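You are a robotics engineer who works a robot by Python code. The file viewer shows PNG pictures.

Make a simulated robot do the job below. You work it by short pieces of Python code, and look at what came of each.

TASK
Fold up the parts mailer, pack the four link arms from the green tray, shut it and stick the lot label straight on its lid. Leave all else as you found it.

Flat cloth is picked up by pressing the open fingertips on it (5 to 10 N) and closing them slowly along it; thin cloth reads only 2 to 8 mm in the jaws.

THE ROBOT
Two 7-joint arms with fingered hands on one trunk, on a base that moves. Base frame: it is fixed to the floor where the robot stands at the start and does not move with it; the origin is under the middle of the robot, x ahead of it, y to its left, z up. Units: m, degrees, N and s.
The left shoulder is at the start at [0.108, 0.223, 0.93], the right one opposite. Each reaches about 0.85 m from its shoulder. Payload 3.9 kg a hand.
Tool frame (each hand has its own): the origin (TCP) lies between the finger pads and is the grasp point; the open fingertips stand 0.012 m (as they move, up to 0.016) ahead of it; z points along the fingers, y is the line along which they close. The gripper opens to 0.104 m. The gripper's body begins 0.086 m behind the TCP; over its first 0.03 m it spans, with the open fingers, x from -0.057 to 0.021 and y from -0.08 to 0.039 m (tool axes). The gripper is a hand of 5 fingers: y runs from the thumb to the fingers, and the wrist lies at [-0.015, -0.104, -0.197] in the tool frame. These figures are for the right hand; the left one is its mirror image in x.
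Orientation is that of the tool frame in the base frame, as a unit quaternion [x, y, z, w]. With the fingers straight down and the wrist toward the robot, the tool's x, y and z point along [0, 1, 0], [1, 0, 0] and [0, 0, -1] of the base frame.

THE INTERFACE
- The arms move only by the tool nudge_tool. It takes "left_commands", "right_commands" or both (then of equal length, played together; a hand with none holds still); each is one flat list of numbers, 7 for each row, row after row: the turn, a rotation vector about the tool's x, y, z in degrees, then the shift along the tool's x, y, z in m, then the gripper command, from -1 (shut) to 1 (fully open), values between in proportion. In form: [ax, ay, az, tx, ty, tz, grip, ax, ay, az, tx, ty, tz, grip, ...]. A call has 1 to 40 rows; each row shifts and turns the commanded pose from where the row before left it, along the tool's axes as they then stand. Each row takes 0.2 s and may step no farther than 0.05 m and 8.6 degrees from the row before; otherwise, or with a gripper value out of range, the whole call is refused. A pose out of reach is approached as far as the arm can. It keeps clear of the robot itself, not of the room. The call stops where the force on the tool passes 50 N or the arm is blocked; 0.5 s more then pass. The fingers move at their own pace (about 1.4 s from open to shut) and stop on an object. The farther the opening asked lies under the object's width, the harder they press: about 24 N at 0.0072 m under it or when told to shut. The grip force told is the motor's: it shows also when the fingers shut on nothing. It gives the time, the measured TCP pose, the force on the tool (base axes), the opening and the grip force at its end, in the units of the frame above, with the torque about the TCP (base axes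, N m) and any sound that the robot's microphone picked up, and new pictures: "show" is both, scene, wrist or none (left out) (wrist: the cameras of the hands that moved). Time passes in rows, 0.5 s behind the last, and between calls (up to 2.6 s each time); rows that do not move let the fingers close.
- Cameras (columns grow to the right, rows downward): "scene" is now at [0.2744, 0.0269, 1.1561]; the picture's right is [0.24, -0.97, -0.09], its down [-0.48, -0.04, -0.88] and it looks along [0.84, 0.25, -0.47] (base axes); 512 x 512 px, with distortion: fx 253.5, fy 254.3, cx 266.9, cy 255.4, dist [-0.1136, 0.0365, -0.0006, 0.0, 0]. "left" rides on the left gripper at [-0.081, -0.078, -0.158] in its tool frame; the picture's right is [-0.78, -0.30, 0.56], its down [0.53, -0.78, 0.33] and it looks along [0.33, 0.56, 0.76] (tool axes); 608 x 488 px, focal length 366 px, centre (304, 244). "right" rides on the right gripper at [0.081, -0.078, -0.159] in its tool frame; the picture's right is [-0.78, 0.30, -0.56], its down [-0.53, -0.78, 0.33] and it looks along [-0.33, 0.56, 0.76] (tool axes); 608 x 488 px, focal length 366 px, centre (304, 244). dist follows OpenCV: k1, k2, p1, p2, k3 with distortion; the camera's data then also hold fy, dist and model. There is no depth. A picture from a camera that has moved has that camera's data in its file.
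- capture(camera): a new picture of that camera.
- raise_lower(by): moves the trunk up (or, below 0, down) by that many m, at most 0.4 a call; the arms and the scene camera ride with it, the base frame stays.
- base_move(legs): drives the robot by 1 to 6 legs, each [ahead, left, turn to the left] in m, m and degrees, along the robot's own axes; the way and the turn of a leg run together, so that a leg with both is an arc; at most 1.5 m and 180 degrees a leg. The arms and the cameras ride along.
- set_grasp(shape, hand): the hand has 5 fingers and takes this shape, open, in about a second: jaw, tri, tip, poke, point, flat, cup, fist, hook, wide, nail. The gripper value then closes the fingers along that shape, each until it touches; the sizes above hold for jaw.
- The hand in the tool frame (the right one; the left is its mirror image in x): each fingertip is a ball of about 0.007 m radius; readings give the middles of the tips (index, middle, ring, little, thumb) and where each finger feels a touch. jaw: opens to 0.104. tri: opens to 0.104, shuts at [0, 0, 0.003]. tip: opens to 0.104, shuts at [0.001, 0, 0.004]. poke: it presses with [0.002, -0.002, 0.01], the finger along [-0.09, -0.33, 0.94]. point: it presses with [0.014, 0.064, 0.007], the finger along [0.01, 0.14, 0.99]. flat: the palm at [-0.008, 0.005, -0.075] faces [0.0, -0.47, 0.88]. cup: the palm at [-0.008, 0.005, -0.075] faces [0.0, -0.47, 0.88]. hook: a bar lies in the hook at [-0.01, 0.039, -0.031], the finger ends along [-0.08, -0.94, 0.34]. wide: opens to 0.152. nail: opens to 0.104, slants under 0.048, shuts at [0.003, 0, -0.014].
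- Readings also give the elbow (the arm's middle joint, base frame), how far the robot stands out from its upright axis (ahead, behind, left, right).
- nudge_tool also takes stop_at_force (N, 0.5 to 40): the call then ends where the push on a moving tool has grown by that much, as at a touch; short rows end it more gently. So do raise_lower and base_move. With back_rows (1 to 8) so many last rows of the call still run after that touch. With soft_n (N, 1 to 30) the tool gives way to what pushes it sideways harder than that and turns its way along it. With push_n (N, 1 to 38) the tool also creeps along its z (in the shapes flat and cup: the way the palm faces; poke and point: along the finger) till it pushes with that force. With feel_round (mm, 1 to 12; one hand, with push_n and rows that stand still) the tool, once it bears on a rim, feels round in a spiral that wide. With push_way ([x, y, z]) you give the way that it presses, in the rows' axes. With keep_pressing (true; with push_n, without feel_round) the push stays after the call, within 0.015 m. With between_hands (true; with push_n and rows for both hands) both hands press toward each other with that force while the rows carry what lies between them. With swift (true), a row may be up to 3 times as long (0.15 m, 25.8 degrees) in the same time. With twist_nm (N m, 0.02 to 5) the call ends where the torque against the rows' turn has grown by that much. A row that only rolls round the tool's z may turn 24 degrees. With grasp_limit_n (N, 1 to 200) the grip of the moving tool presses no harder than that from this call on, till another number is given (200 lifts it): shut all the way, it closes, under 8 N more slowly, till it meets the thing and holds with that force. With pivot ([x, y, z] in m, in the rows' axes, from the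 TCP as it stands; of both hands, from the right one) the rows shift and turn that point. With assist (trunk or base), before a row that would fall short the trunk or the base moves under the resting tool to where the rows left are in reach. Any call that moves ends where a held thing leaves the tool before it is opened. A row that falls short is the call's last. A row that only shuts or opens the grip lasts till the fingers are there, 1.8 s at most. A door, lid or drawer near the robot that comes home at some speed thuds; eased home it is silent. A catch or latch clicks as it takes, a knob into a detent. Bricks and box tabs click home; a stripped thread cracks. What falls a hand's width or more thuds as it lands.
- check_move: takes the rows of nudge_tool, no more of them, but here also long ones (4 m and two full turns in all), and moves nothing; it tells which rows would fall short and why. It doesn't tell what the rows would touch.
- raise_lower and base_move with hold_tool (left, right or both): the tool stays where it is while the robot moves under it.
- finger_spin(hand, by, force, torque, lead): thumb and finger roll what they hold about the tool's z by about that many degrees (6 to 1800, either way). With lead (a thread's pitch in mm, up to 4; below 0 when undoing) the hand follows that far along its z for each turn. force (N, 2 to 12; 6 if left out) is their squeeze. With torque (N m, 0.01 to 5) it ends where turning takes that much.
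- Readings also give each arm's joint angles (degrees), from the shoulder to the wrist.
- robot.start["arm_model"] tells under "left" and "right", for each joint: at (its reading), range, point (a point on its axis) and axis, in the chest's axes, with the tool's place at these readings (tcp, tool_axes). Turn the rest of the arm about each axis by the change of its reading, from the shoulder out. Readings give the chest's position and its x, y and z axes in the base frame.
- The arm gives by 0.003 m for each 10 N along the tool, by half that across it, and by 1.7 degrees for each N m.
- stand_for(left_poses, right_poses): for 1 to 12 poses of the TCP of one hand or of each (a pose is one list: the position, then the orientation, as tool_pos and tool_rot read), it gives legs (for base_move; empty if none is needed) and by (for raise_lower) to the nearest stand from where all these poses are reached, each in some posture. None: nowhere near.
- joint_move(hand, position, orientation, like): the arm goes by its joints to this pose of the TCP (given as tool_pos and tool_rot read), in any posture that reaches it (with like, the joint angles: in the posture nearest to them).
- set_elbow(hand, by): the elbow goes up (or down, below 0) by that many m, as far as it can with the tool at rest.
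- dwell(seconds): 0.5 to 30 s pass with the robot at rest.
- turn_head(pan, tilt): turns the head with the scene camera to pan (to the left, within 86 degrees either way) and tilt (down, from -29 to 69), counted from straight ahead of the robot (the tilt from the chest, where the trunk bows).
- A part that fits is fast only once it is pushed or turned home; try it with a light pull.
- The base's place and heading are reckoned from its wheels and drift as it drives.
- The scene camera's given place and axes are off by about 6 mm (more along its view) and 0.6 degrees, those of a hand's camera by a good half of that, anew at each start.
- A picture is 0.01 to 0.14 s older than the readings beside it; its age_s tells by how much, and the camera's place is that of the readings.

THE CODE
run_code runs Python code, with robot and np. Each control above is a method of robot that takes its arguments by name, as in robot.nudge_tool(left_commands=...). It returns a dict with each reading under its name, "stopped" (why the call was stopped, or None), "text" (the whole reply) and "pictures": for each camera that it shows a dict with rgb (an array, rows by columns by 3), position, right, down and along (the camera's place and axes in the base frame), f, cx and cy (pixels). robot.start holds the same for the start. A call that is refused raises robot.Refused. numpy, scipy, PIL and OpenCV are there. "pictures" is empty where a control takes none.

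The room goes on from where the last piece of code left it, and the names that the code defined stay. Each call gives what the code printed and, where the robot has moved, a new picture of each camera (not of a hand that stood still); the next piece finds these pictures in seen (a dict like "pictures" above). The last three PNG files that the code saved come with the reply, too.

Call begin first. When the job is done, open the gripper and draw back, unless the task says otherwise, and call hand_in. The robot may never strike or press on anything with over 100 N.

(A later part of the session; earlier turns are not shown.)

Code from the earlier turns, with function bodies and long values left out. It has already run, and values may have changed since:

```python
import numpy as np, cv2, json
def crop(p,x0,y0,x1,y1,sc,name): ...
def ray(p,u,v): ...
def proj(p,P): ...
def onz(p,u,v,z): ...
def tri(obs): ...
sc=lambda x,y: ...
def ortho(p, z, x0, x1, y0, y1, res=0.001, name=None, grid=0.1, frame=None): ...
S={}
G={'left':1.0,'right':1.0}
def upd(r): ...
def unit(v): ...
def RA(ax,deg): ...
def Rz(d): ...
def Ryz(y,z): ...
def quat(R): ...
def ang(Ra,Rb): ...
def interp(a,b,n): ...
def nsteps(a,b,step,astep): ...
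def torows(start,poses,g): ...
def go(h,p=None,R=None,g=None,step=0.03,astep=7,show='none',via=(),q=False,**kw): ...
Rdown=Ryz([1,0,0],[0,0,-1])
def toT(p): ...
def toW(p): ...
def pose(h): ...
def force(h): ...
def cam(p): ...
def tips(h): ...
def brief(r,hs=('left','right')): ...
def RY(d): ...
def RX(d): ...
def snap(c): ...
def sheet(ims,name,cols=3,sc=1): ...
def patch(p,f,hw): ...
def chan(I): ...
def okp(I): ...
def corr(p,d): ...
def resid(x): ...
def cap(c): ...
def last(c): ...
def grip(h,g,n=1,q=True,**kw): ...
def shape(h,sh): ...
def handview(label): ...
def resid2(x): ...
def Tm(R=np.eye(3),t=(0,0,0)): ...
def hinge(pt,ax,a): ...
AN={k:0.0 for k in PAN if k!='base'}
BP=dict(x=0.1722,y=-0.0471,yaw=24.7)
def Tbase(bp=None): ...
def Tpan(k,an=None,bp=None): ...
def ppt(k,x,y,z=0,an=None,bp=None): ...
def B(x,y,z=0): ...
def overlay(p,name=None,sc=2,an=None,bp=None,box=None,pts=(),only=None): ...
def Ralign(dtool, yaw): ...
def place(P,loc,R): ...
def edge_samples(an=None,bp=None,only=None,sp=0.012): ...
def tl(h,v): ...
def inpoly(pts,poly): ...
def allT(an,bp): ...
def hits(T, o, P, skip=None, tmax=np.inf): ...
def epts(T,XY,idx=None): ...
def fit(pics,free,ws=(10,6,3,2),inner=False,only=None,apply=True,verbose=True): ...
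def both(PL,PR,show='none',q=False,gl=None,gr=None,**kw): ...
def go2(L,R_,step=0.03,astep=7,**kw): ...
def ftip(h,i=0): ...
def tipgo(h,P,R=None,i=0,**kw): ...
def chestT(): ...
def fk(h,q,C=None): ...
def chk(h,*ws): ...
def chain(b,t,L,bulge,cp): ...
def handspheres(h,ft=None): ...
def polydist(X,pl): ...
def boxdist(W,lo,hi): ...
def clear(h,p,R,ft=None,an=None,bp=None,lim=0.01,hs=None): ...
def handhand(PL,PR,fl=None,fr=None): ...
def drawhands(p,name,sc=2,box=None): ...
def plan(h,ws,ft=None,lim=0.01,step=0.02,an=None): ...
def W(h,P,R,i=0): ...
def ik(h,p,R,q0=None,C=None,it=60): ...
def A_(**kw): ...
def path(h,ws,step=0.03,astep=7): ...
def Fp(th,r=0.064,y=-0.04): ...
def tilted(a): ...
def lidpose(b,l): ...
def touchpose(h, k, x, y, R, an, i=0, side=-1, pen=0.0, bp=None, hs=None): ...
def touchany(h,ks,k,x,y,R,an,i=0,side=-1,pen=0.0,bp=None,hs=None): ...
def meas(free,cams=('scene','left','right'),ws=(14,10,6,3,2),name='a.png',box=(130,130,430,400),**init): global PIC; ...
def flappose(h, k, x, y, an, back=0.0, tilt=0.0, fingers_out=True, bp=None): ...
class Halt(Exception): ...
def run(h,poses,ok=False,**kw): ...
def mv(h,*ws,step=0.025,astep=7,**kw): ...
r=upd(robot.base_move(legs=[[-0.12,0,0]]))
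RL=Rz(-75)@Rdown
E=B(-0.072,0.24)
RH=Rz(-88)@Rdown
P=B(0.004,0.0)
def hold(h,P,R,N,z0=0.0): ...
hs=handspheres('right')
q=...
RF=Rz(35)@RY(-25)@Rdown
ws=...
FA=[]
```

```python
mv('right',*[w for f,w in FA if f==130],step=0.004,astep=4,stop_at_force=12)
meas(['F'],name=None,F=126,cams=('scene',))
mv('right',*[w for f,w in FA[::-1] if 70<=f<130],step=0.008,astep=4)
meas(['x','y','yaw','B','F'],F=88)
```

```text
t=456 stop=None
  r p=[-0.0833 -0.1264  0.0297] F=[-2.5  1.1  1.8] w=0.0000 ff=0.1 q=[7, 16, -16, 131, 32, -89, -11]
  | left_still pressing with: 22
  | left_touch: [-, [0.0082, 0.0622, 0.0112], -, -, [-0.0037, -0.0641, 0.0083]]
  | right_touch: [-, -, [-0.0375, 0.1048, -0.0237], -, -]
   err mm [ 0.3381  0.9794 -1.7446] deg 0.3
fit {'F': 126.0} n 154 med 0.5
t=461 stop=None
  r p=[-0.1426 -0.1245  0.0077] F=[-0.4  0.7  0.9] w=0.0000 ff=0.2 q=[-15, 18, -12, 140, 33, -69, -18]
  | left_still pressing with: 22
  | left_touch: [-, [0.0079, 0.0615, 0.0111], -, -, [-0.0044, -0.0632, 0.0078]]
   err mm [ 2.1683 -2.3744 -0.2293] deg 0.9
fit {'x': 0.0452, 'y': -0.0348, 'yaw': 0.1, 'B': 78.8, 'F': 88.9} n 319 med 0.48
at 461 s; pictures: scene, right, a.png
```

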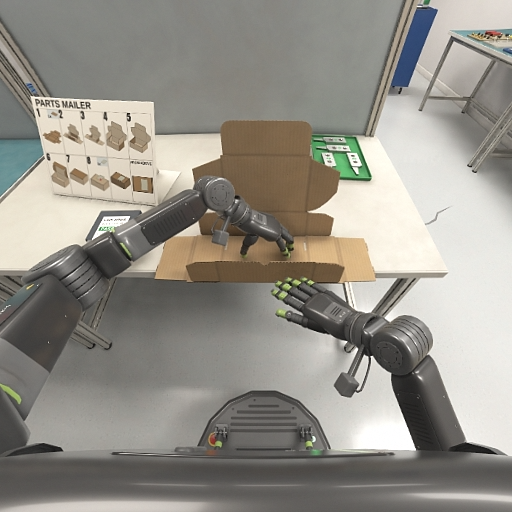

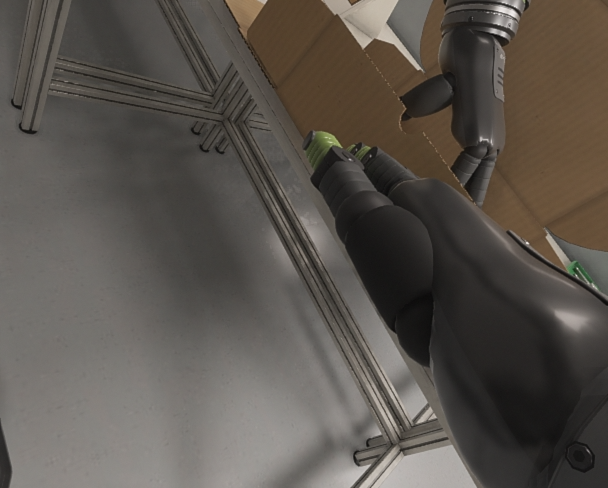

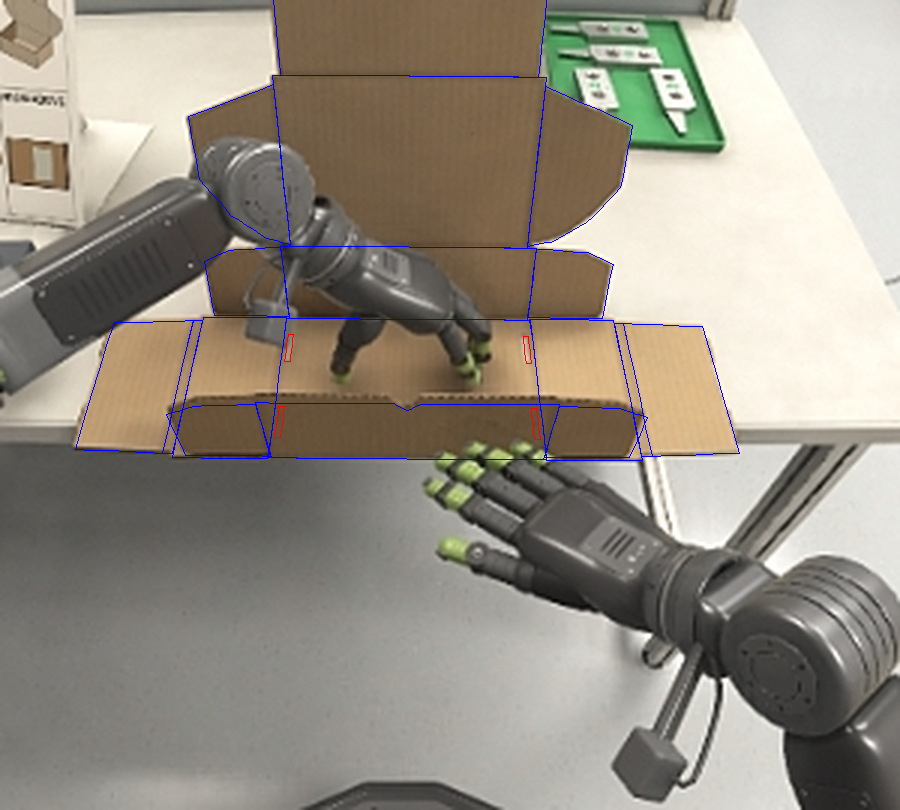

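```python
AN['F']=94
fit(list(PIC.values()),['F','eFL','eFR'],ws=(6,3,2),inner=True,only=['F','eFL','eFR'])
sheet([overlay(PIC['left'],None,1.4),overlay(PIC['right'],None,1.4)],'b.png',2)
overlay(PIC['scene'],'a.png',5,box=(160,230,380,310))
```

```text
fit {'F': 94.2, 'eFL': 0.5, 'eFR': -0.9} n 212 med 0.5
at 461 s; pictures: b.png, a.png
```

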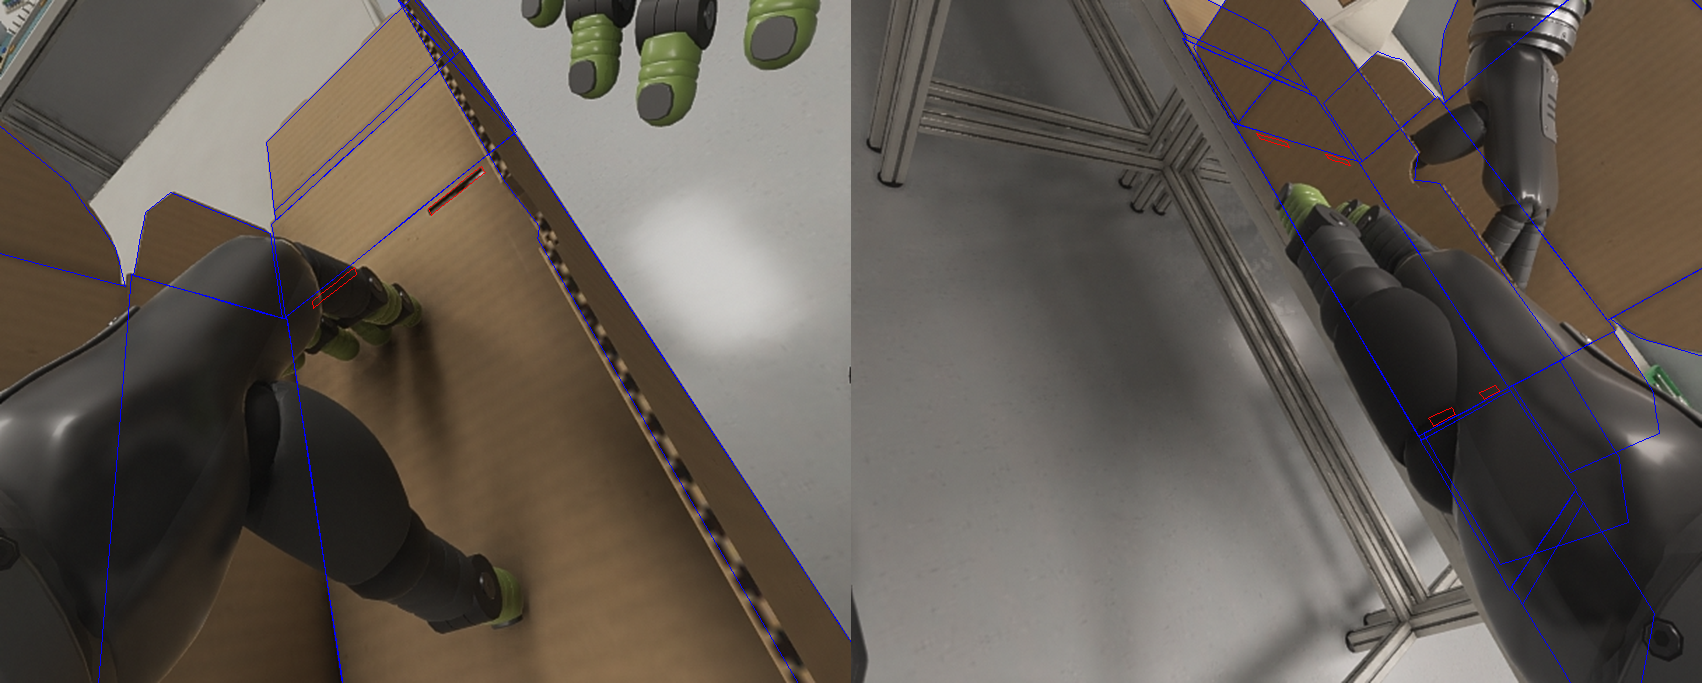

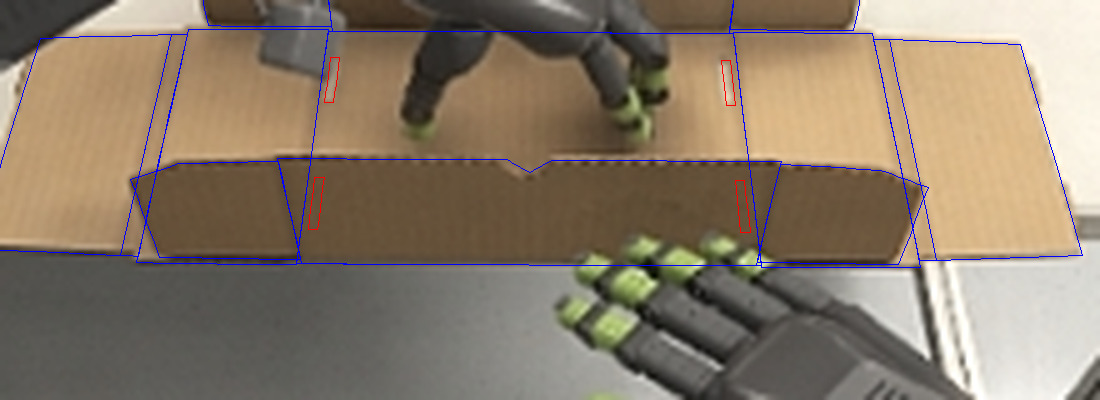

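```python
AN.update(eFL=0,eFR=0)
p,R=pose('left'); mv('left',(p+[0,0,0.02],R),(p+[0,0.022,0.02],R),step=0.01,q=True)
p,R=pose('right'); ws=[(p+[-0.015,-0.05,0],R),(np.array([-0.15,-0.33,0.03]),Rz(50)@RY(-18)@Rdown)]
plan('right',ws,lim=0.02); mv('right',*ws,q=True)
r=upd(robot.base_move(legs=[[0.09,0,0]],hold_tool='both')); brief(r)
shape('right','point'); grip('right',1,2); print(S['right_fingertips'])
meas(['x','y','yaw','B','F'],ws=(6,3,2))
hs=handspheres('right')
def eararc(h,k,angs,yawf,zc=0.034,r=0.056,pit=-33):
    s_=1 if k[2]=='L' else -1; f=-1 if k[1]=='F' else 1; hs=handspheres(h); out=[]
    for e in angs:
        an=A_(**{k:e}); R=Rz(BP['yaw'])@Rz(yawf(e))@RY(pit)@Rdown
        out.append((e,touchany(h,[k],k,f*(0.077+zc),s_*(0.1135+r),R,an,hs=hs)))
    return out
def show(h,arc,k,every=3,lim=0.012):
    q=None;hs=handspheres(h);o='left' if h=='right' else 'right'
    for j,(e,w) in enumerate(arc):
        q,er,a,pts=ik(h,*w,q)
        if j%every==0 or j==len(arc)-1: print(e,w[0].round(3),q.round().astype(int),round(er,3),clear(h,*w,an=A_(**{k:e}),lim=lim,hs=hs),handhand(*((w,pose(o)) if h=='left' else (pose(o),w))))
EFR=eararc('right','eFR',range(0,136,5),lambda e:28+e*0.56); show('right',EFR,'eFR')
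EBR=eararc('right','eBR',range(0,136,5),lambda e:92-max(0,e-50)*0.3); show('right',EBR,'eBR')
```

```text
t=465 stop=None
  l p=[ 0.0498 -0.0125  0.0186] F=[ 0.4 -0.8  0.4] w=0.1011 ff=0.2 q=[62, 23, -67, 78, 87, -66, -44]
Traceback (most recent call last):
  File "code66", line 3, in <module>
    p,R=pose('left'); mv('left',(p+[0,0,0.02],R),(p+[0,0.022,0.02],R),step=0.01,q=True)
                      ~~^^^^^^^^^^^^^^^^^^^^^^^^^^^^^^^^^^^^^^^^^^^^^^^^^^^^^^^^^^^^^^^
  File "code56", line 10, in mv
    def mv(h,*ws,step=0.025,astep=7,**kw): return run(h,path(h,[(np.array(a,float),pose(h)[1] if b is None else b) for a,b in ws],step,astep),**kw)
                                                  ~~~^^^^^^^^^^^^^^^^^^^^^^^^^^^^^^^^^^^^^^^^^^^^^^^^^^^^^^^^^^^^^^^^^^^^^^^^^^^^^^^^^^^^^^^^^^^^^^
  File "code56", line 8, in run
    brief(r,(h,)); raise Halt('short %.3f %.1f'%(e,a))
                   ^^^^^^^^^^^^^^^^^^^^^^^^^^^^^^^^^^^
Halt: short 0.014 1.7
at 465 s; pictures: scene, left
```

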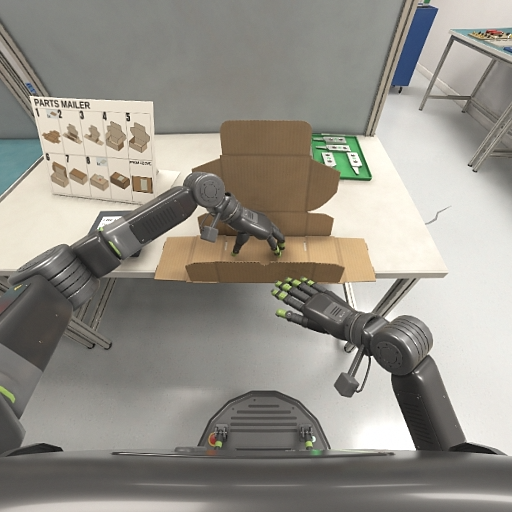

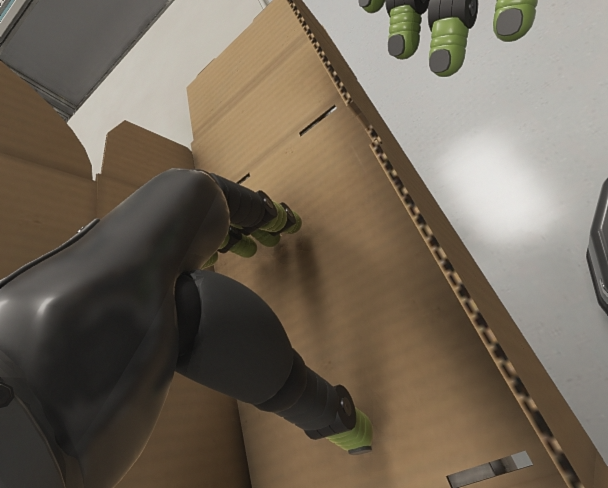

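```python
def release(h,dz=0.035):
    p,R=pose(h); return mv(h,(p+[0,0,dz],R),step=0.01,q=True,ok=True)
release('left',0.015)
p,R=pose('right'); ws=[(p+[-0.015,-0.05,0],R),(np.array([-0.15,-0.33,0.03]),Rz(50)@RY(-18)@Rdown)]
plan('right',ws,lim=0.02); mv('right',*ws,q=True)
r=upd(robot.base_move(legs=[[0.09,0,0]],hold_tool='both')); brief(r)
shape('right','point'); grip('right',1,2); print(S['right_fingertips'])
meas(['x','y','yaw','B','F'],ws=(6,3,2))
def eararc(h,k,angs,yawf,zc=0.034,r=0.056,pit=-33):
    s_=1 if k[2]=='L' else -1; f=-1 if k[1]=='F' else 1; hs=handspheres(h); out=[]
    for e in angs:
        an=A_(**{k:e}); R=Rz(BP['yaw'])@Rz(yawf(e))@RY(pit)@Rdown
        out.append((e,touchany(h,[k],k,f*(0.077+zc),s_*(0.1135+r),R,an,hs=hs)))
    return out
def show(h,arc,k,every=3,lim=0.012):
    q=None;hs=handspheres(h);o='left' if h=='right' else 'right'
    for j,(e,w) in enumerate(arc):
        q,er,a,pts=ik(h,*w,q)
        if j%every==0 or j==len(arc)-1: print(e,w[0].round(3),q.round().astype(int),round(er,3),clear(h,*w,an=A_(**{k:e}),lim=lim,hs=hs),handhand(*((w,pose(o)) if h=='left' else (pose(o),w))))
EFR=eararc('right','eFR',range(0,136,5),lambda e:28+e*0.56); show('right',EFR,'eFR')
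EBR=eararc('right','eBR',range(0,136,5),lambda e:92-max(0,e-50)*0.3); show('right',EBR,'eBR')
```

```text
[-0.155 -0.173  0.006] [-21  25  -2 141  44 -65 -22] e0.000 {} ('ind2', 'mid3', 114)
[-0.15 -0.33  0.03] [-33  42  29 127  89 -62 -50] e0.000 {} ('ind2', 'mid3', 217)
t=472 stop=None
  l p=[ 0.0492 -0.0125  0.035 ] F=[-0.2  0.8 -0.9] w=0.1011 ff=0.1 q=[59, 32, -69, 103, 80, -64, -28]
  r p=[-0.1527 -0.33    0.0304] F=[0.4 0.9 0.5] w=0.0000 ff=0.0 q=[-51, 28, 43, 136, 96, -66, -62]
[[0.0148, 0.0617, 0.0004], [-0.0105, -0.0066, -0.0577], [-0.0244, -0.01, -0.0615], [-0.0373, -0.0103, -0.0658], [0.0181, 0.0318, -0.0274]]
fit {'x': 0.0454, 'y': -0.0346, 'yaw': 0.1, 'B': 78.9, 'F': 92.8} n 425 med 0.48
0 [-0.078 -0.242  0.004] [-43   9  18 137  69 -42 -54] 0.0 {'eFR': ('ind3', 0)} ('ind2', 'ind3', 139)
15 [-0.057 -0.247  0.003] [-36  17  19 132  77 -46 -56] 0.0 {'eFR': ('ind3', 0)} ('ind2', 'ind3', 132)
30 [-0.036 -0.248  0.003] [-29  24  17 126  84 -51 -59] 0.0 {'eFR': ('ind3', 0)} ('ind2', 'ind3', 123)
45 [-0.016 -0.245  0.002] [-21  29  13 119  90 -57 -63] 0.0 {'eFR': ('ind3', 0)} ('ind2', 'ind3', 112)
60 [ 0.003 -0.237  0.002] [-12  32   9 112  95 -63 -66] 0.0 {'eFR': ('ind3', 0)} ('ind2', 'ind3', 99)
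75 [ 0.018 -0.225  0.001] [ -3  33   3 105  98 -69 -70] 0.0 {'eFR': ('ind3', 0)} ('ind2', 'ind3', 86)
90 [ 0.03  -0.211  0.001] [  5  33  -3  98 100 -76 -74] 0.0 {'eFR': ('ind3', 0)} ('ind2', 'ind3', 71)
105 [ 0.038 -0.195  0.001] [ 13  32  -8  92 101 -82 -77] 0.0 {'eFR': ('ind3', 0)} ('ind2', 'ind3', 57)
120 [ 0.043 -0.178  0.001] [ 20  30 -13  86 102 -89 -80] 0.0 {'eFR': ('ind3', 0)} ('ind2', 'ind3', 44)
135 [ 0.043 -0.162  0.001] [ 26  27 -18  80 102 -94 -83] 0.0 {'eFR': ('ind3', 0)} ('ind2', 'ind3', 36)
0 [ 0.158 -0.255  0.001] [ 46  29 -24  44 107 -95 -98] 0.0 {'eBR': ('ind2', 0)} ('ring2', 'ind3', 131)
15 [ 0.14  -0.256  0.004] [ 41  32 -23  52 108 -94 -94] 0.0 {'eBR': ('ind2', -1)} ('ring2', 'ind3', 125)
30 [ 0.126 -0.252  0.007] [ 38  34 -22  59 109 -93 -92] 0.0 {'eBR': ('ind3', 0)} ('ring2', 'ind3', 117)
45 [ 0.113 -0.245  0.009] [ 34  35 -21  64 110 -91 -89] 0.0 {'eBR': ('ind3', 0)} ('ring2', 'ind3', 107)
60 [ 0.1   -0.236  0.012] [ 29  36 -19  73 110 -86 -85] 0.0 {'eBR': ('ind3', 0)} ('ring2', 'ind3', 96)
75 [ 0.088 -0.224  0.013] [ 23  38 -17  81 109 -79 -80] 0.0 {'eBR': ('ind3', 0)} ('mid2', 'ind3', 82)
90 [ 0.08  -0.211  0.014] [ 18  38 -15  88 107 -72 -76] 0.0 {'eBR': ('ind3', 0)} ('mid2', 'ind3', 68)
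105 [ 0.075 -0.196  0.014] [ 15  38 -15  94 104 -66 -71] 0.0 {'eBR': ('ind3', 0)} ('mid2', 'ind3', 53)
120 [ 0.074 -0.182  0.013] [ 12  38 -15  99 100 -59 -67] 0.0 {'eBR': ('ind3', 0)} ('ring2', 'ind3', 40)
135 [ 0.077 -0.168  0.012] [ 10  37 -16 102  95 -54 -61] 0.0 {'eBR': ('ind3', 0)} ('ring2', 'ind3', 27)
at 474 s; pictures: scene, right, left, a.png
```

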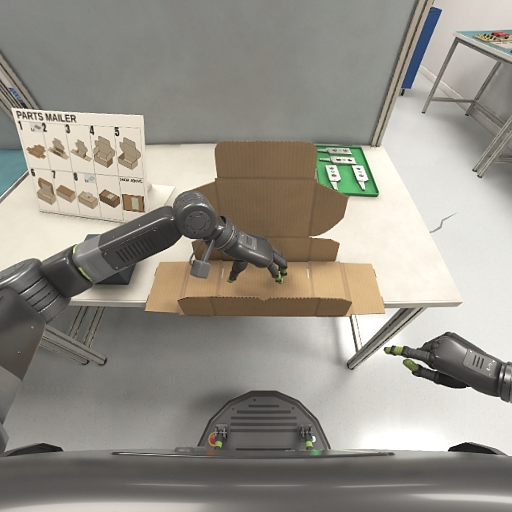

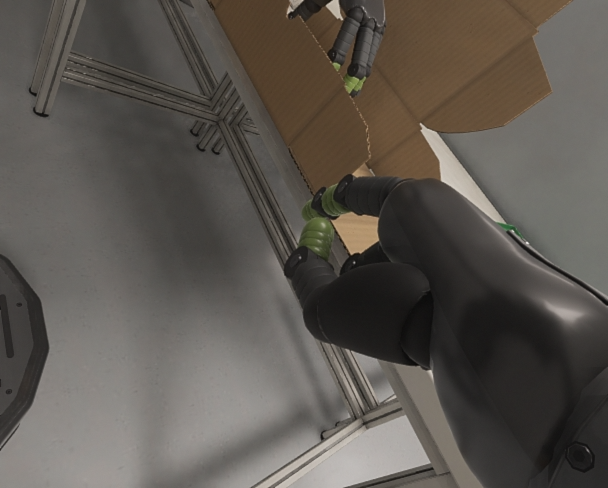

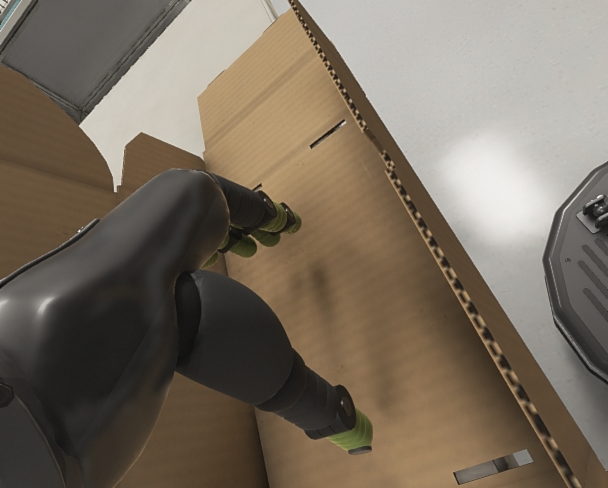

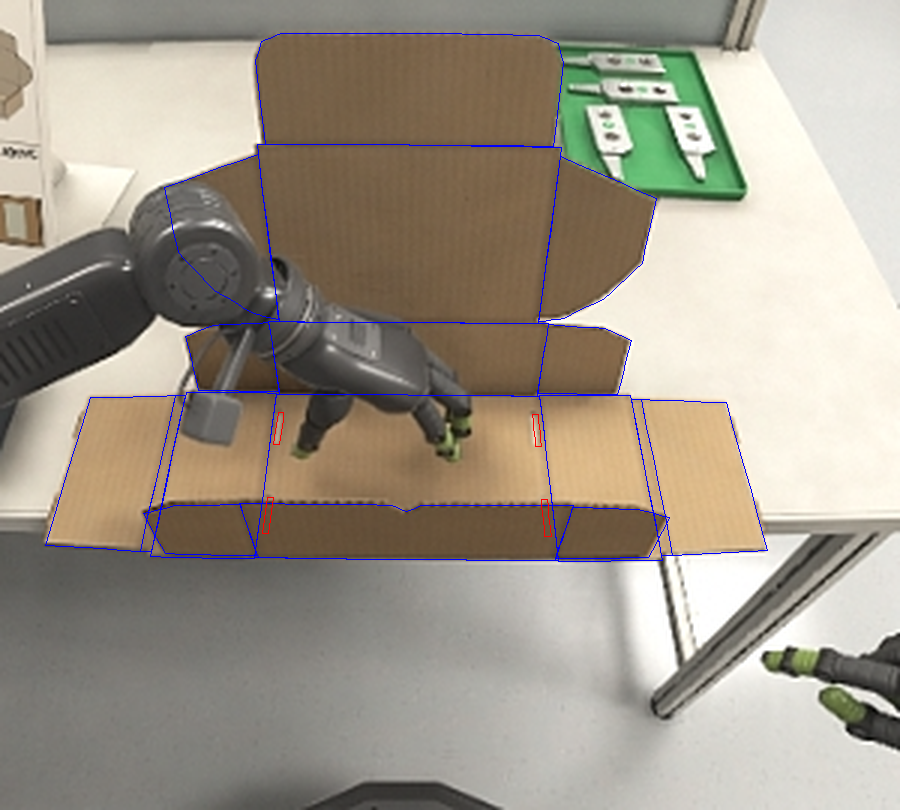

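```python
hold('left',pose('left')[0],RH,14)
w=EFR[0][1]; w0=(w[0]+[-0.018,0,0],w[1])
plan('right',[w0],lim=0.015); print(toT(S['right_elbow']))
mv('right',w0,q=True)
mv('right',*[w for e,w in EFR if e<=125],step=0.006,astep=4,stop_at_force=8)
print(toT(S['right_elbow']))
def measi(free,only,cams=('scene','left','right'),ws=(8,5,3,2),**init):
    for k,v in init.items(): (AN if k in AN else BP)[k]=v
    global PIC
    PIC={c:cap(c) for c in cams}
    fit(list(PIC.values()),free,ws=ws,inner=True,only=only)
    if 'left' in PIC and 'right' in PIC: sheet([overlay(PIC['left'],None,1.4),overlay(PIC['right'],None,1.4)],'b.png',2)
    if 'scene' in PIC: overlay(PIC['scene'],'a.png',4,box=(160,190,400,340))
measi(['eFR','F'],['F','eFR','eFL'],eFR=122)
```

```text
t=479 stop=None
  l p=[ 0.0478 -0.0125  0.0122] F=[-1.7  4.  16.1] w=0.0991 ff=0.1 q=[56, 32, -69, 101, 80, -61, -31]
  | left_mean force: [-1.43, 2.56, 11.7]
  | left_still pressing with: 14
  | left_touch: [-, [0.0083, 0.0607, 0.0126], -, -, [0.0002, -0.0596, 0.0085]]
  | right_mean force: [-0.09, 0.01, -0.09]
[-0.096 -0.242  0.004] [-45   5  20 138  72 -44 -60] e0.000 {} ('ind2', 'ind3', 151)
[-0.5409 -0.4253  0.1638]
t=493 stop=None
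  r p=[ 0.0412 -0.1731  0.0001] F=[ 0.2 -0.9  0.1] w=0.0960 ff=0.1 q=[22, 31, -17, 84, 104, -88, -82]
  | left_still pressing with: 14
  | left_touch: [-, [0.0084, 0.0617, 0.0108], -, -, [-0.0035, -0.0624, 0.0073]]
  | right_touch: [[0.0182, 0.0676, 0.0043], -, -, -, -]
   err mm [-1.8741 -0.3004 -1.087 ] deg 0.3
[-0.214  -0.4132  0.0872]
fit {'eFR': 126.0, 'F': 91.6} n 281 med 1.21
at 494 s; pictures: scene, right, left, b.png, a.png
```

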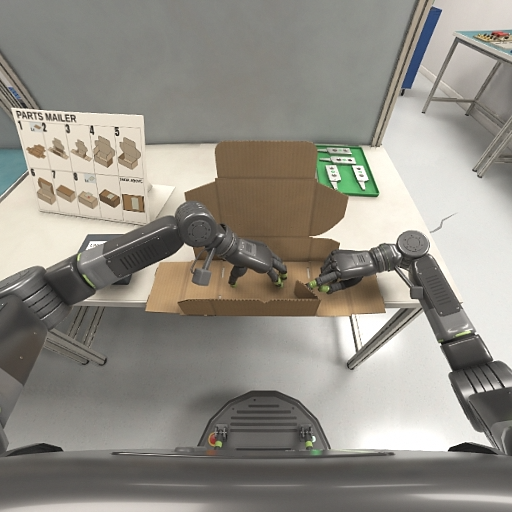

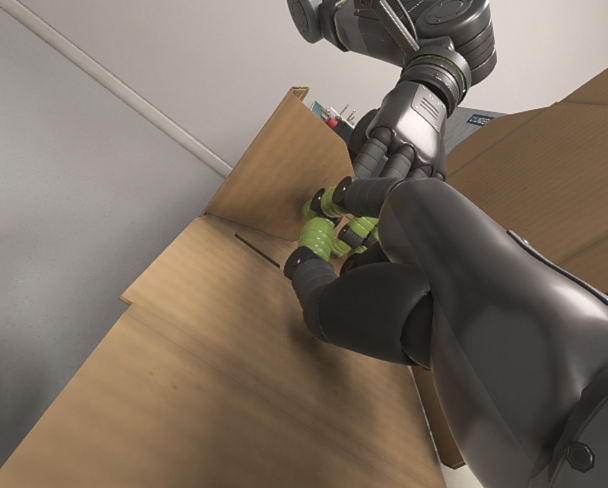

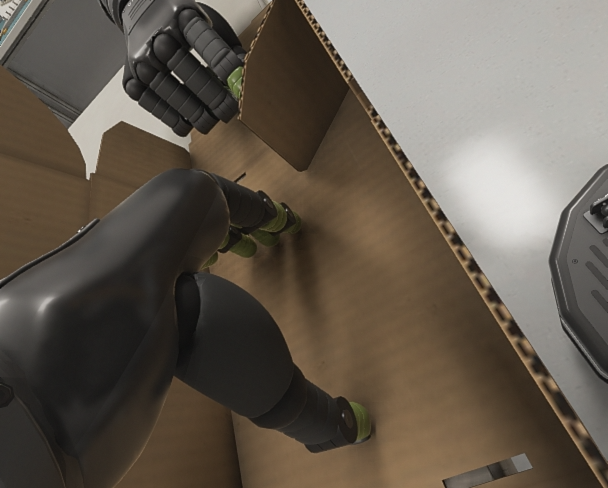

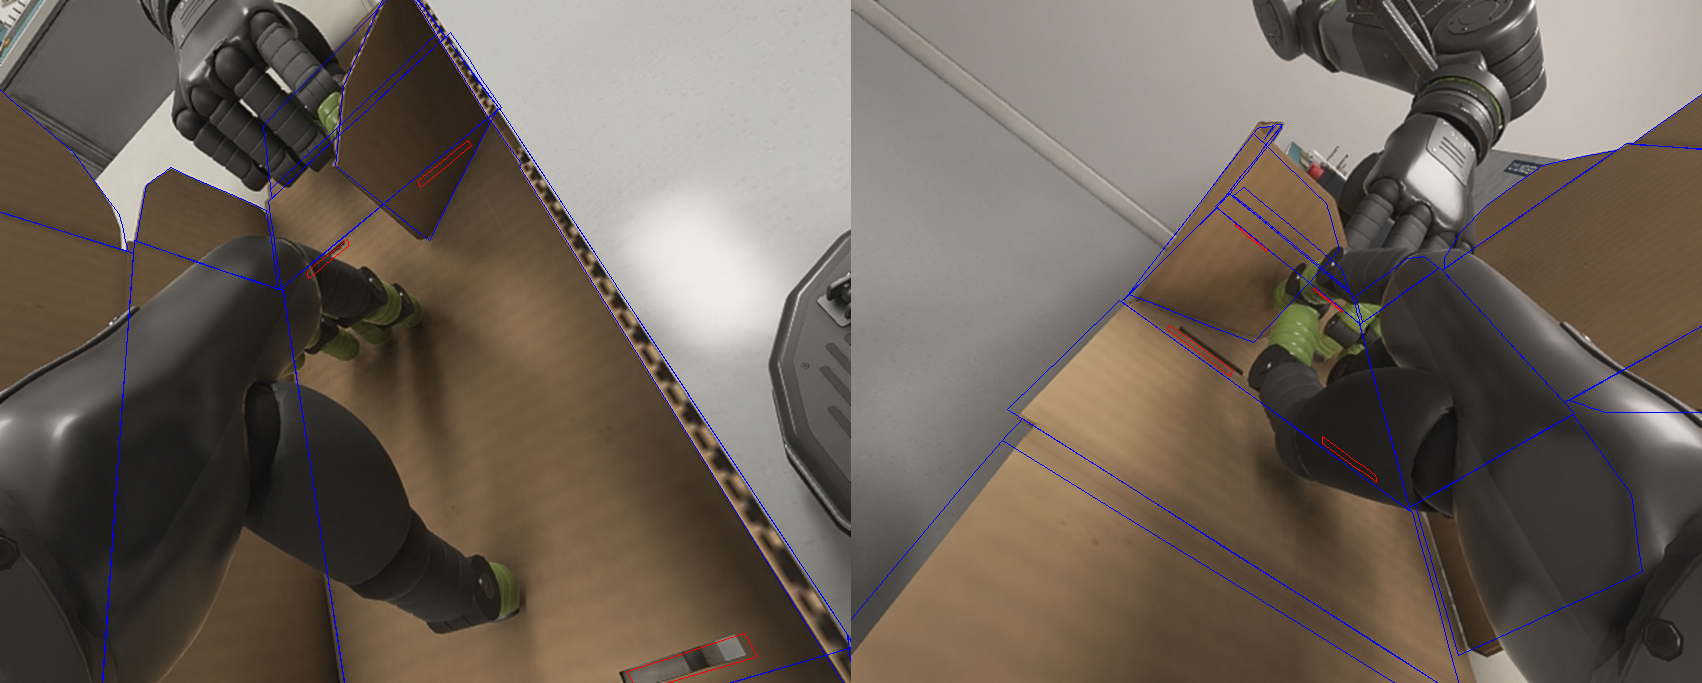

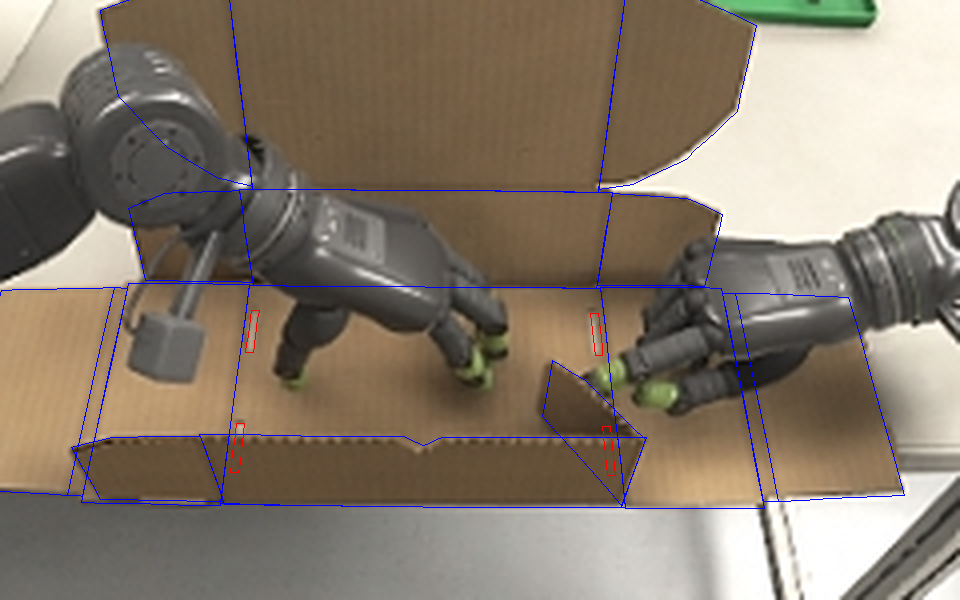

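```python
mv('right',*[w for e,w in EFR[::-1] if 70<=e<125],step=0.008,astep=4,q=True)
p,R=pose('right'); mv('right',(p+[0,-0.04,0.005],R),q=True)
measi(['eFR','F'],['F','eFR','eFL'],eFR=92,cams=('scene','left','right'))
```

```text
fit {'eFR': 95.0, 'F': 90.9} n 261 med 1.0
at 500 s; pictures: scene, right, b.png, a.png
```

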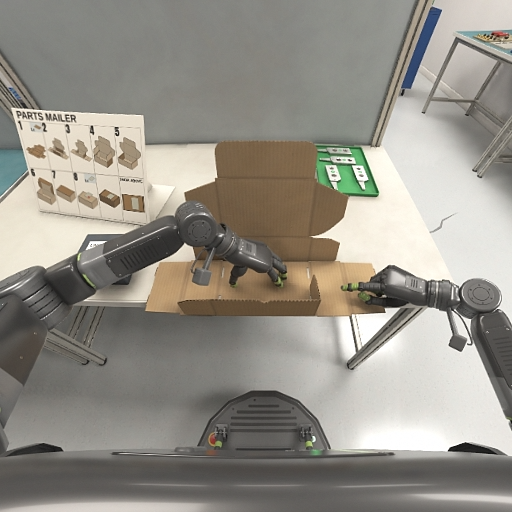

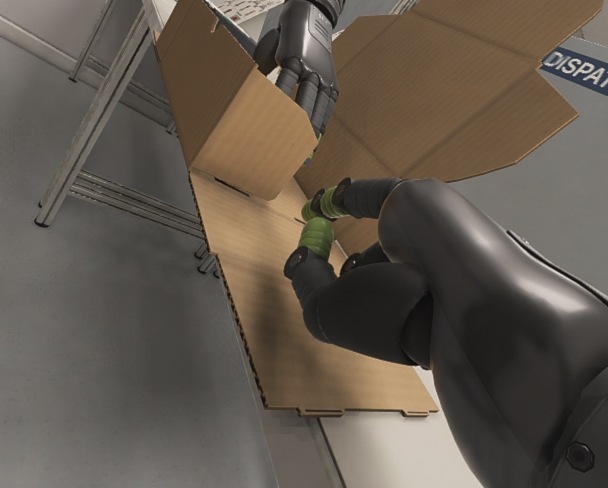

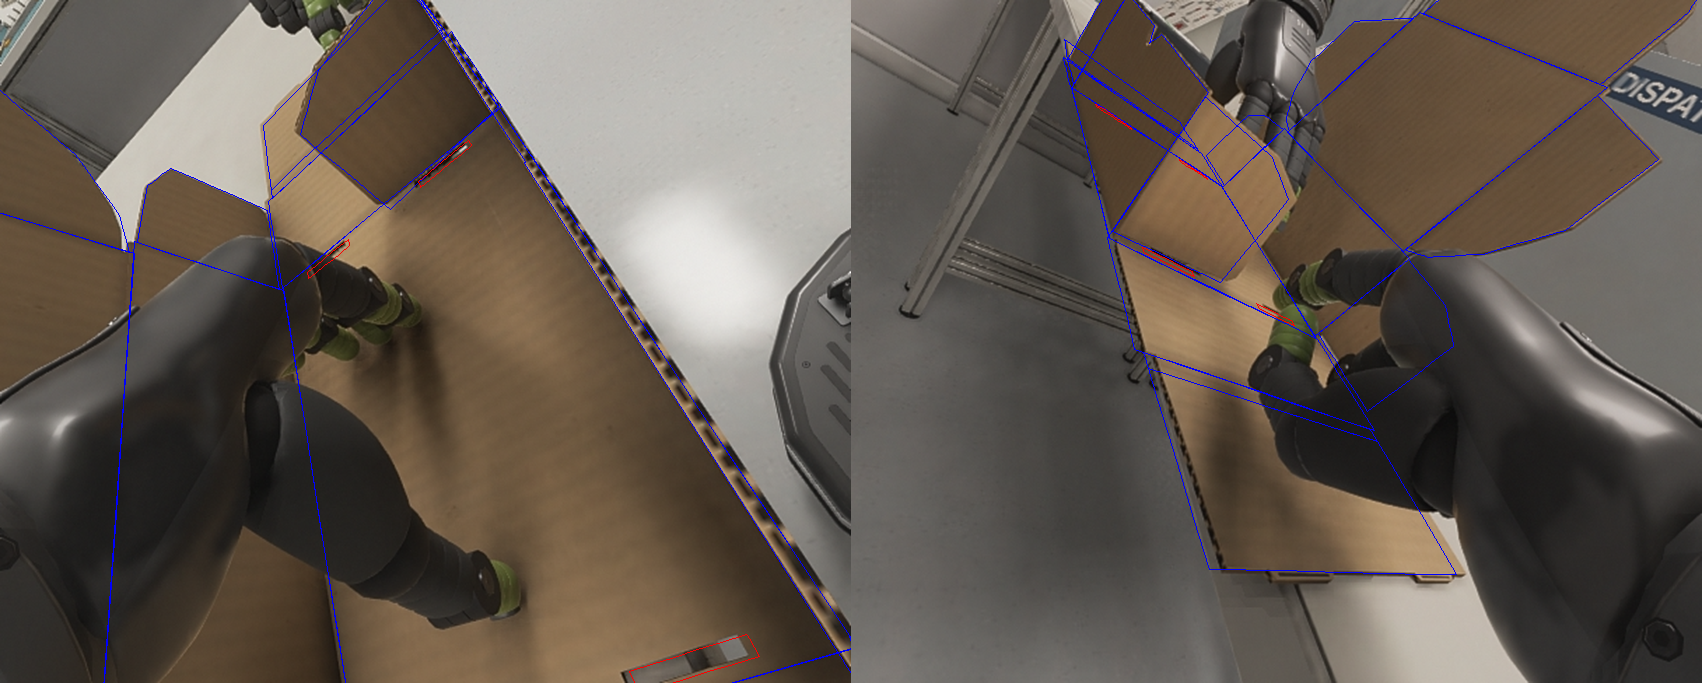

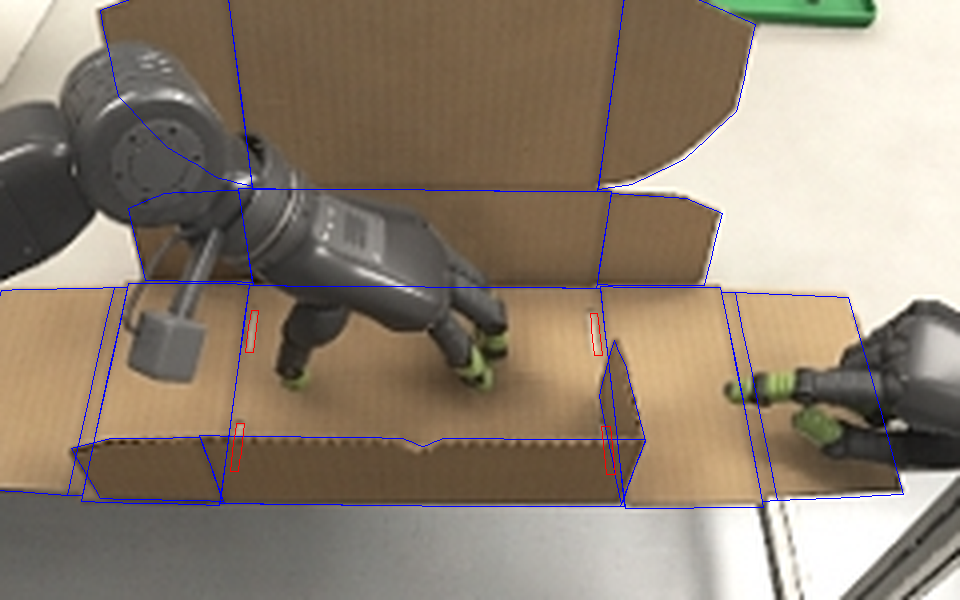

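```python
EBR=eararc('right','eBR',range(0,136,5),lambda e:92-max(0,e-50)*0.3)
w=EBR[0][1]; w0=(w[0]+[0.018,0,0],w[1]); w00=(w[0]+[0.012,-0.05,0],Rz(-4)@w[1])
plan('right',[w00,w0],lim=0.015); chk('right',w00,w0)
mv('right',w00,w0,q=True,step=0.02)
mv('right',*[w for e,w in EBR if e<=125],step=0.006,astep=4,stop_at_force=8)
measi(['eBR','B'],['B','eBR','lid','dR','tuck'],eBR=122,cams=('scene',))
mv('right',*[w for e,w in EBR[::-1] if 70<=e<125],step=0.008,astep=4,q=True)
p,R=pose('right'); mv('right',(p+[0,-0.04,0.005],R),q=True)
measi(['eBR','B','lid','dR'],['B','eBR','lid','dR','tuck'],eBR=92)
```

```text
[ 0.169 -0.306 -0.   ] [  50   30  -18   31  101 -100 -104] e0.000 {} ('lit2', 'ind3', 180)
[ 0.175 -0.256 -0.   ] [  51   25  -20   32  100  -99 -103] e0.000 {} ('lit2', 'ind3', 135)
every row is in reach
t=512 stop=None
  r p=[ 0.0734 -0.1799  0.0109] F=[-0.2 -0.9  0. ] w=0.0000 ff=0.0 q=[9, 32, -8, 100, 94, -64, -65]
  | left_still pressing with: 14
  | left_touch: [-, [0.0081, 0.0623, 0.0113], -, -, [-0.0032, -0.063, 0.0073]]
  | right_touch: [[0.0111, 0.0702, 0.0053], -, -, -, -]
   err mm [-0.3624 -1.9422 -0.7682] deg 0.2
fit {'eBR': 125.1, 'B': 81.9} n 223 med 1.0
fit {'eBR': 85.8, 'B': 79.7, 'lid': -1.5, 'dR': 7.6} n 448 med 0.99
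at 517 s; pictures: scene, right, b.png, a.png
```

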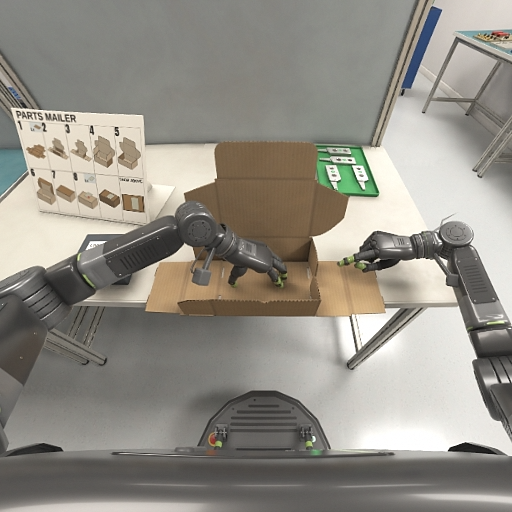

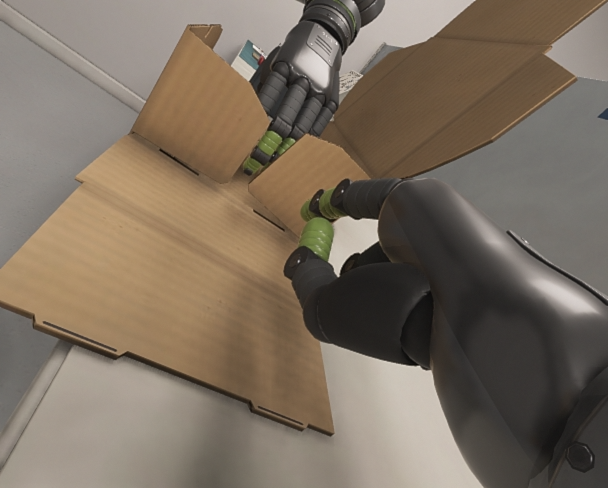

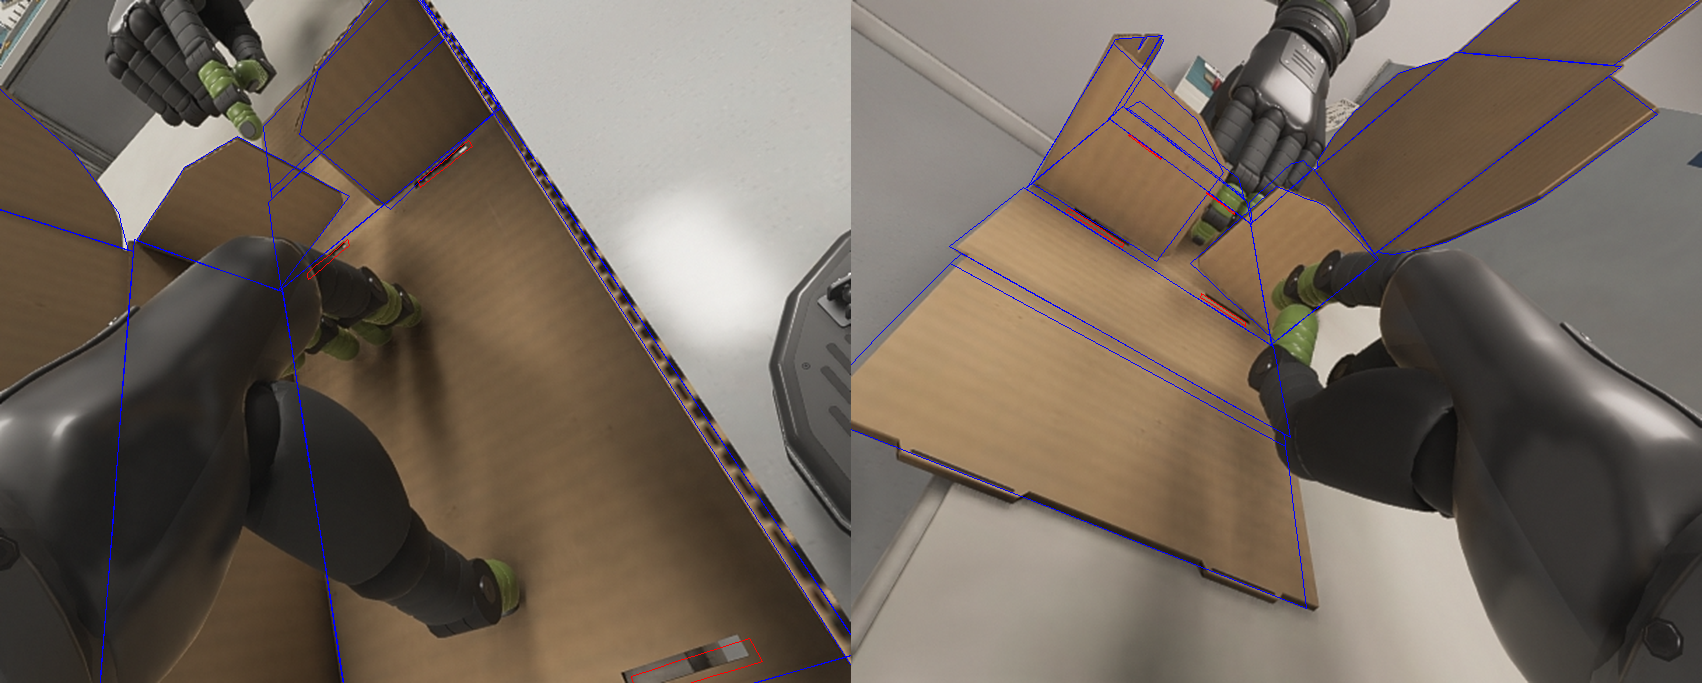

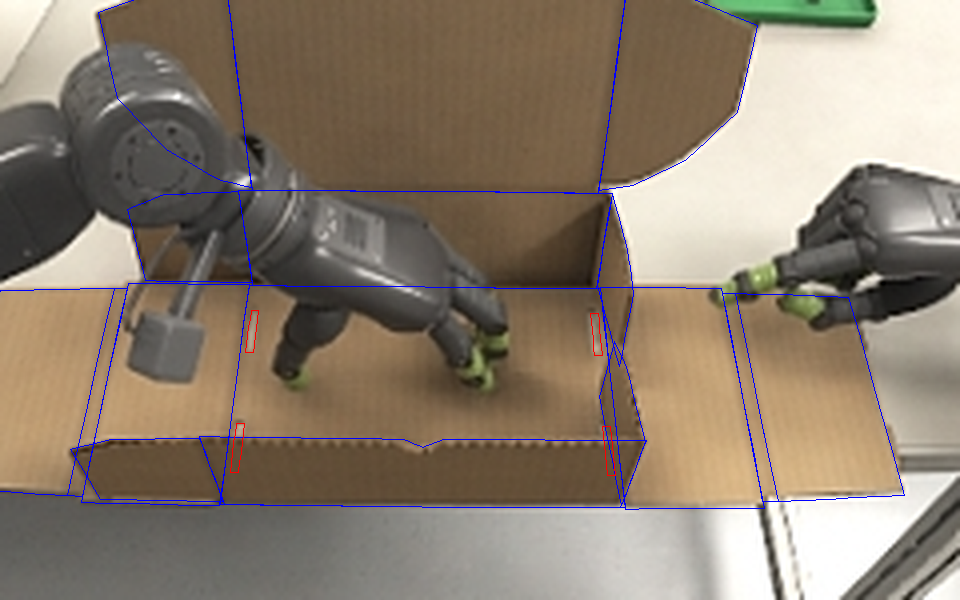

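```python
release('left',0.03); grip('left',0.05)
P=B(0.0,0.062); mv('left',([P[0],P[1],0.03],RH),q=True)
hold('left',P,RH,18)
measi(['x','y','yaw','F','eFR','eBR','B'],None,ws=(4,3,2))
# phase 1: point finger from the front under the inner panel
hs=handspheres('right'); SA=[]
for o in range(0,61,5):
    an=A_(oR=o); R=Rz(25+o*0.4)@RY(-62+o*0.35)@Rdown
    T=Tpan('iR',an); tipP=ppt('iR',-0.061+0.012*min(1,o/15),-0.232,-0.0105,an)
    SA.append((o,W('right',tipP,R)))
show('right',SA,'oR',2)
R0=SA[0][1][1]
ws=[(np.array([0.0,-0.34,0.06]),Rz(60)@RY(-35)@Rdown),W('right',[-0.06,-0.28,0.05],Rz(30)@RY(-50)@Rdown),W('right',[-0.06,-0.266,-0.022],R0),W('right',[-0.016,-0.266,-0.022],R0)]
plan('right',ws,lim=0.015); chk('right',*ws,*[w for o,w in SA])
```

```text
t=527 stop=None
  l p=[0.0443 0.0273 0.0152] F=[-0.9  1.7 18.9] w=0.0545 ff=0.1 q=[55, 38, -67, 104, 82, -63, -34]
  | left_mean force: [-1.18, 1.27, 15.85]
  | left_still pressing with: 18
  | left_touch: [[-0.0092, 0.0354, 0.0121], [0.0082, 0.0331, 0.0127], -, -, [-0.0044, -0.0398, 0.0122]]
  | right_mean force: [-0.02, -0.02, 0.11]
fit {'x': 0.0469, 'y': -0.0331, 'yaw': 0.1, 'F': 88.8, 'eFR': 93.0, 'eBR': 83.1, 'B': 80.1} n 1381 med 0.74
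0 [-0.035 -0.291 -0.063] [ -28    0   27   98  126  -59 -118] 0.0 {'iR': ('ind2', -8), 'table': ('ind3', 7)} ('ind1', 'ind3', 239)
10 [-0.028 -0.294 -0.04 ] [ -29    5   25  103  123  -54 -109] 0.0 {'iR': ('ind2', -9), 'table': ('ind3', 7)} ('ind1', 'ind3', 234)
20 [-0.025 -0.294 -0.018] [ -30   11   24  109  119  -51 -100] 0.0 {'iR': ('ind2', -9)} ('ind1', 'ind3', 227)
30 [-0.025 -0.29   0.003] [-31  18  23 114 116 -49 -92] 0.0 {'iR': ('ind2', -7)} ('ind1', 'ind3', 220)
40 [-0.025 -0.283  0.023] [-32  24  22 118 113 -47 -83] 0.0 {'iR': ('ind2', -4)} ('ind1', 'ind3', 211)
50 [-0.024 -0.274  0.042] [-31  31  20 122 109 -46 -75] 0.0 {'iR': ('ind2', -2)} ('ind1', 'ind3', 200)
60 [-0.023 -0.262  0.058] [-30  37  19 124 106 -45 -67] 0.0 {'iR': ('ind2', 0)} ('ind1', 'ind3', 187)
[ 0.   -0.34  0.06] [-16  43  23 107 112 -69 -70] e0.000 {} ('ind1', 'ind3', 254)
[-0.089 -0.313  0.002] [-40   5  34 119 114 -56 -93] e0.000 {} ('ind1', 'ind3', 260)
[-0.082 -0.291 -0.077] [ -31   -6   33   96  124  -68 -119] e0.000 {} ('ind2', 'ind3', 256)
[-0.038 -0.291 -0.077] [ -25   -4   31   94  122  -64 -117] e0.000 {'iR': ('ind2', 6), 'table': ('ind3', 9)} ('ind2', 'ind3', 243)
every row is in reach
at 527 s; pictures: scene, left, b.png, a.png
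```

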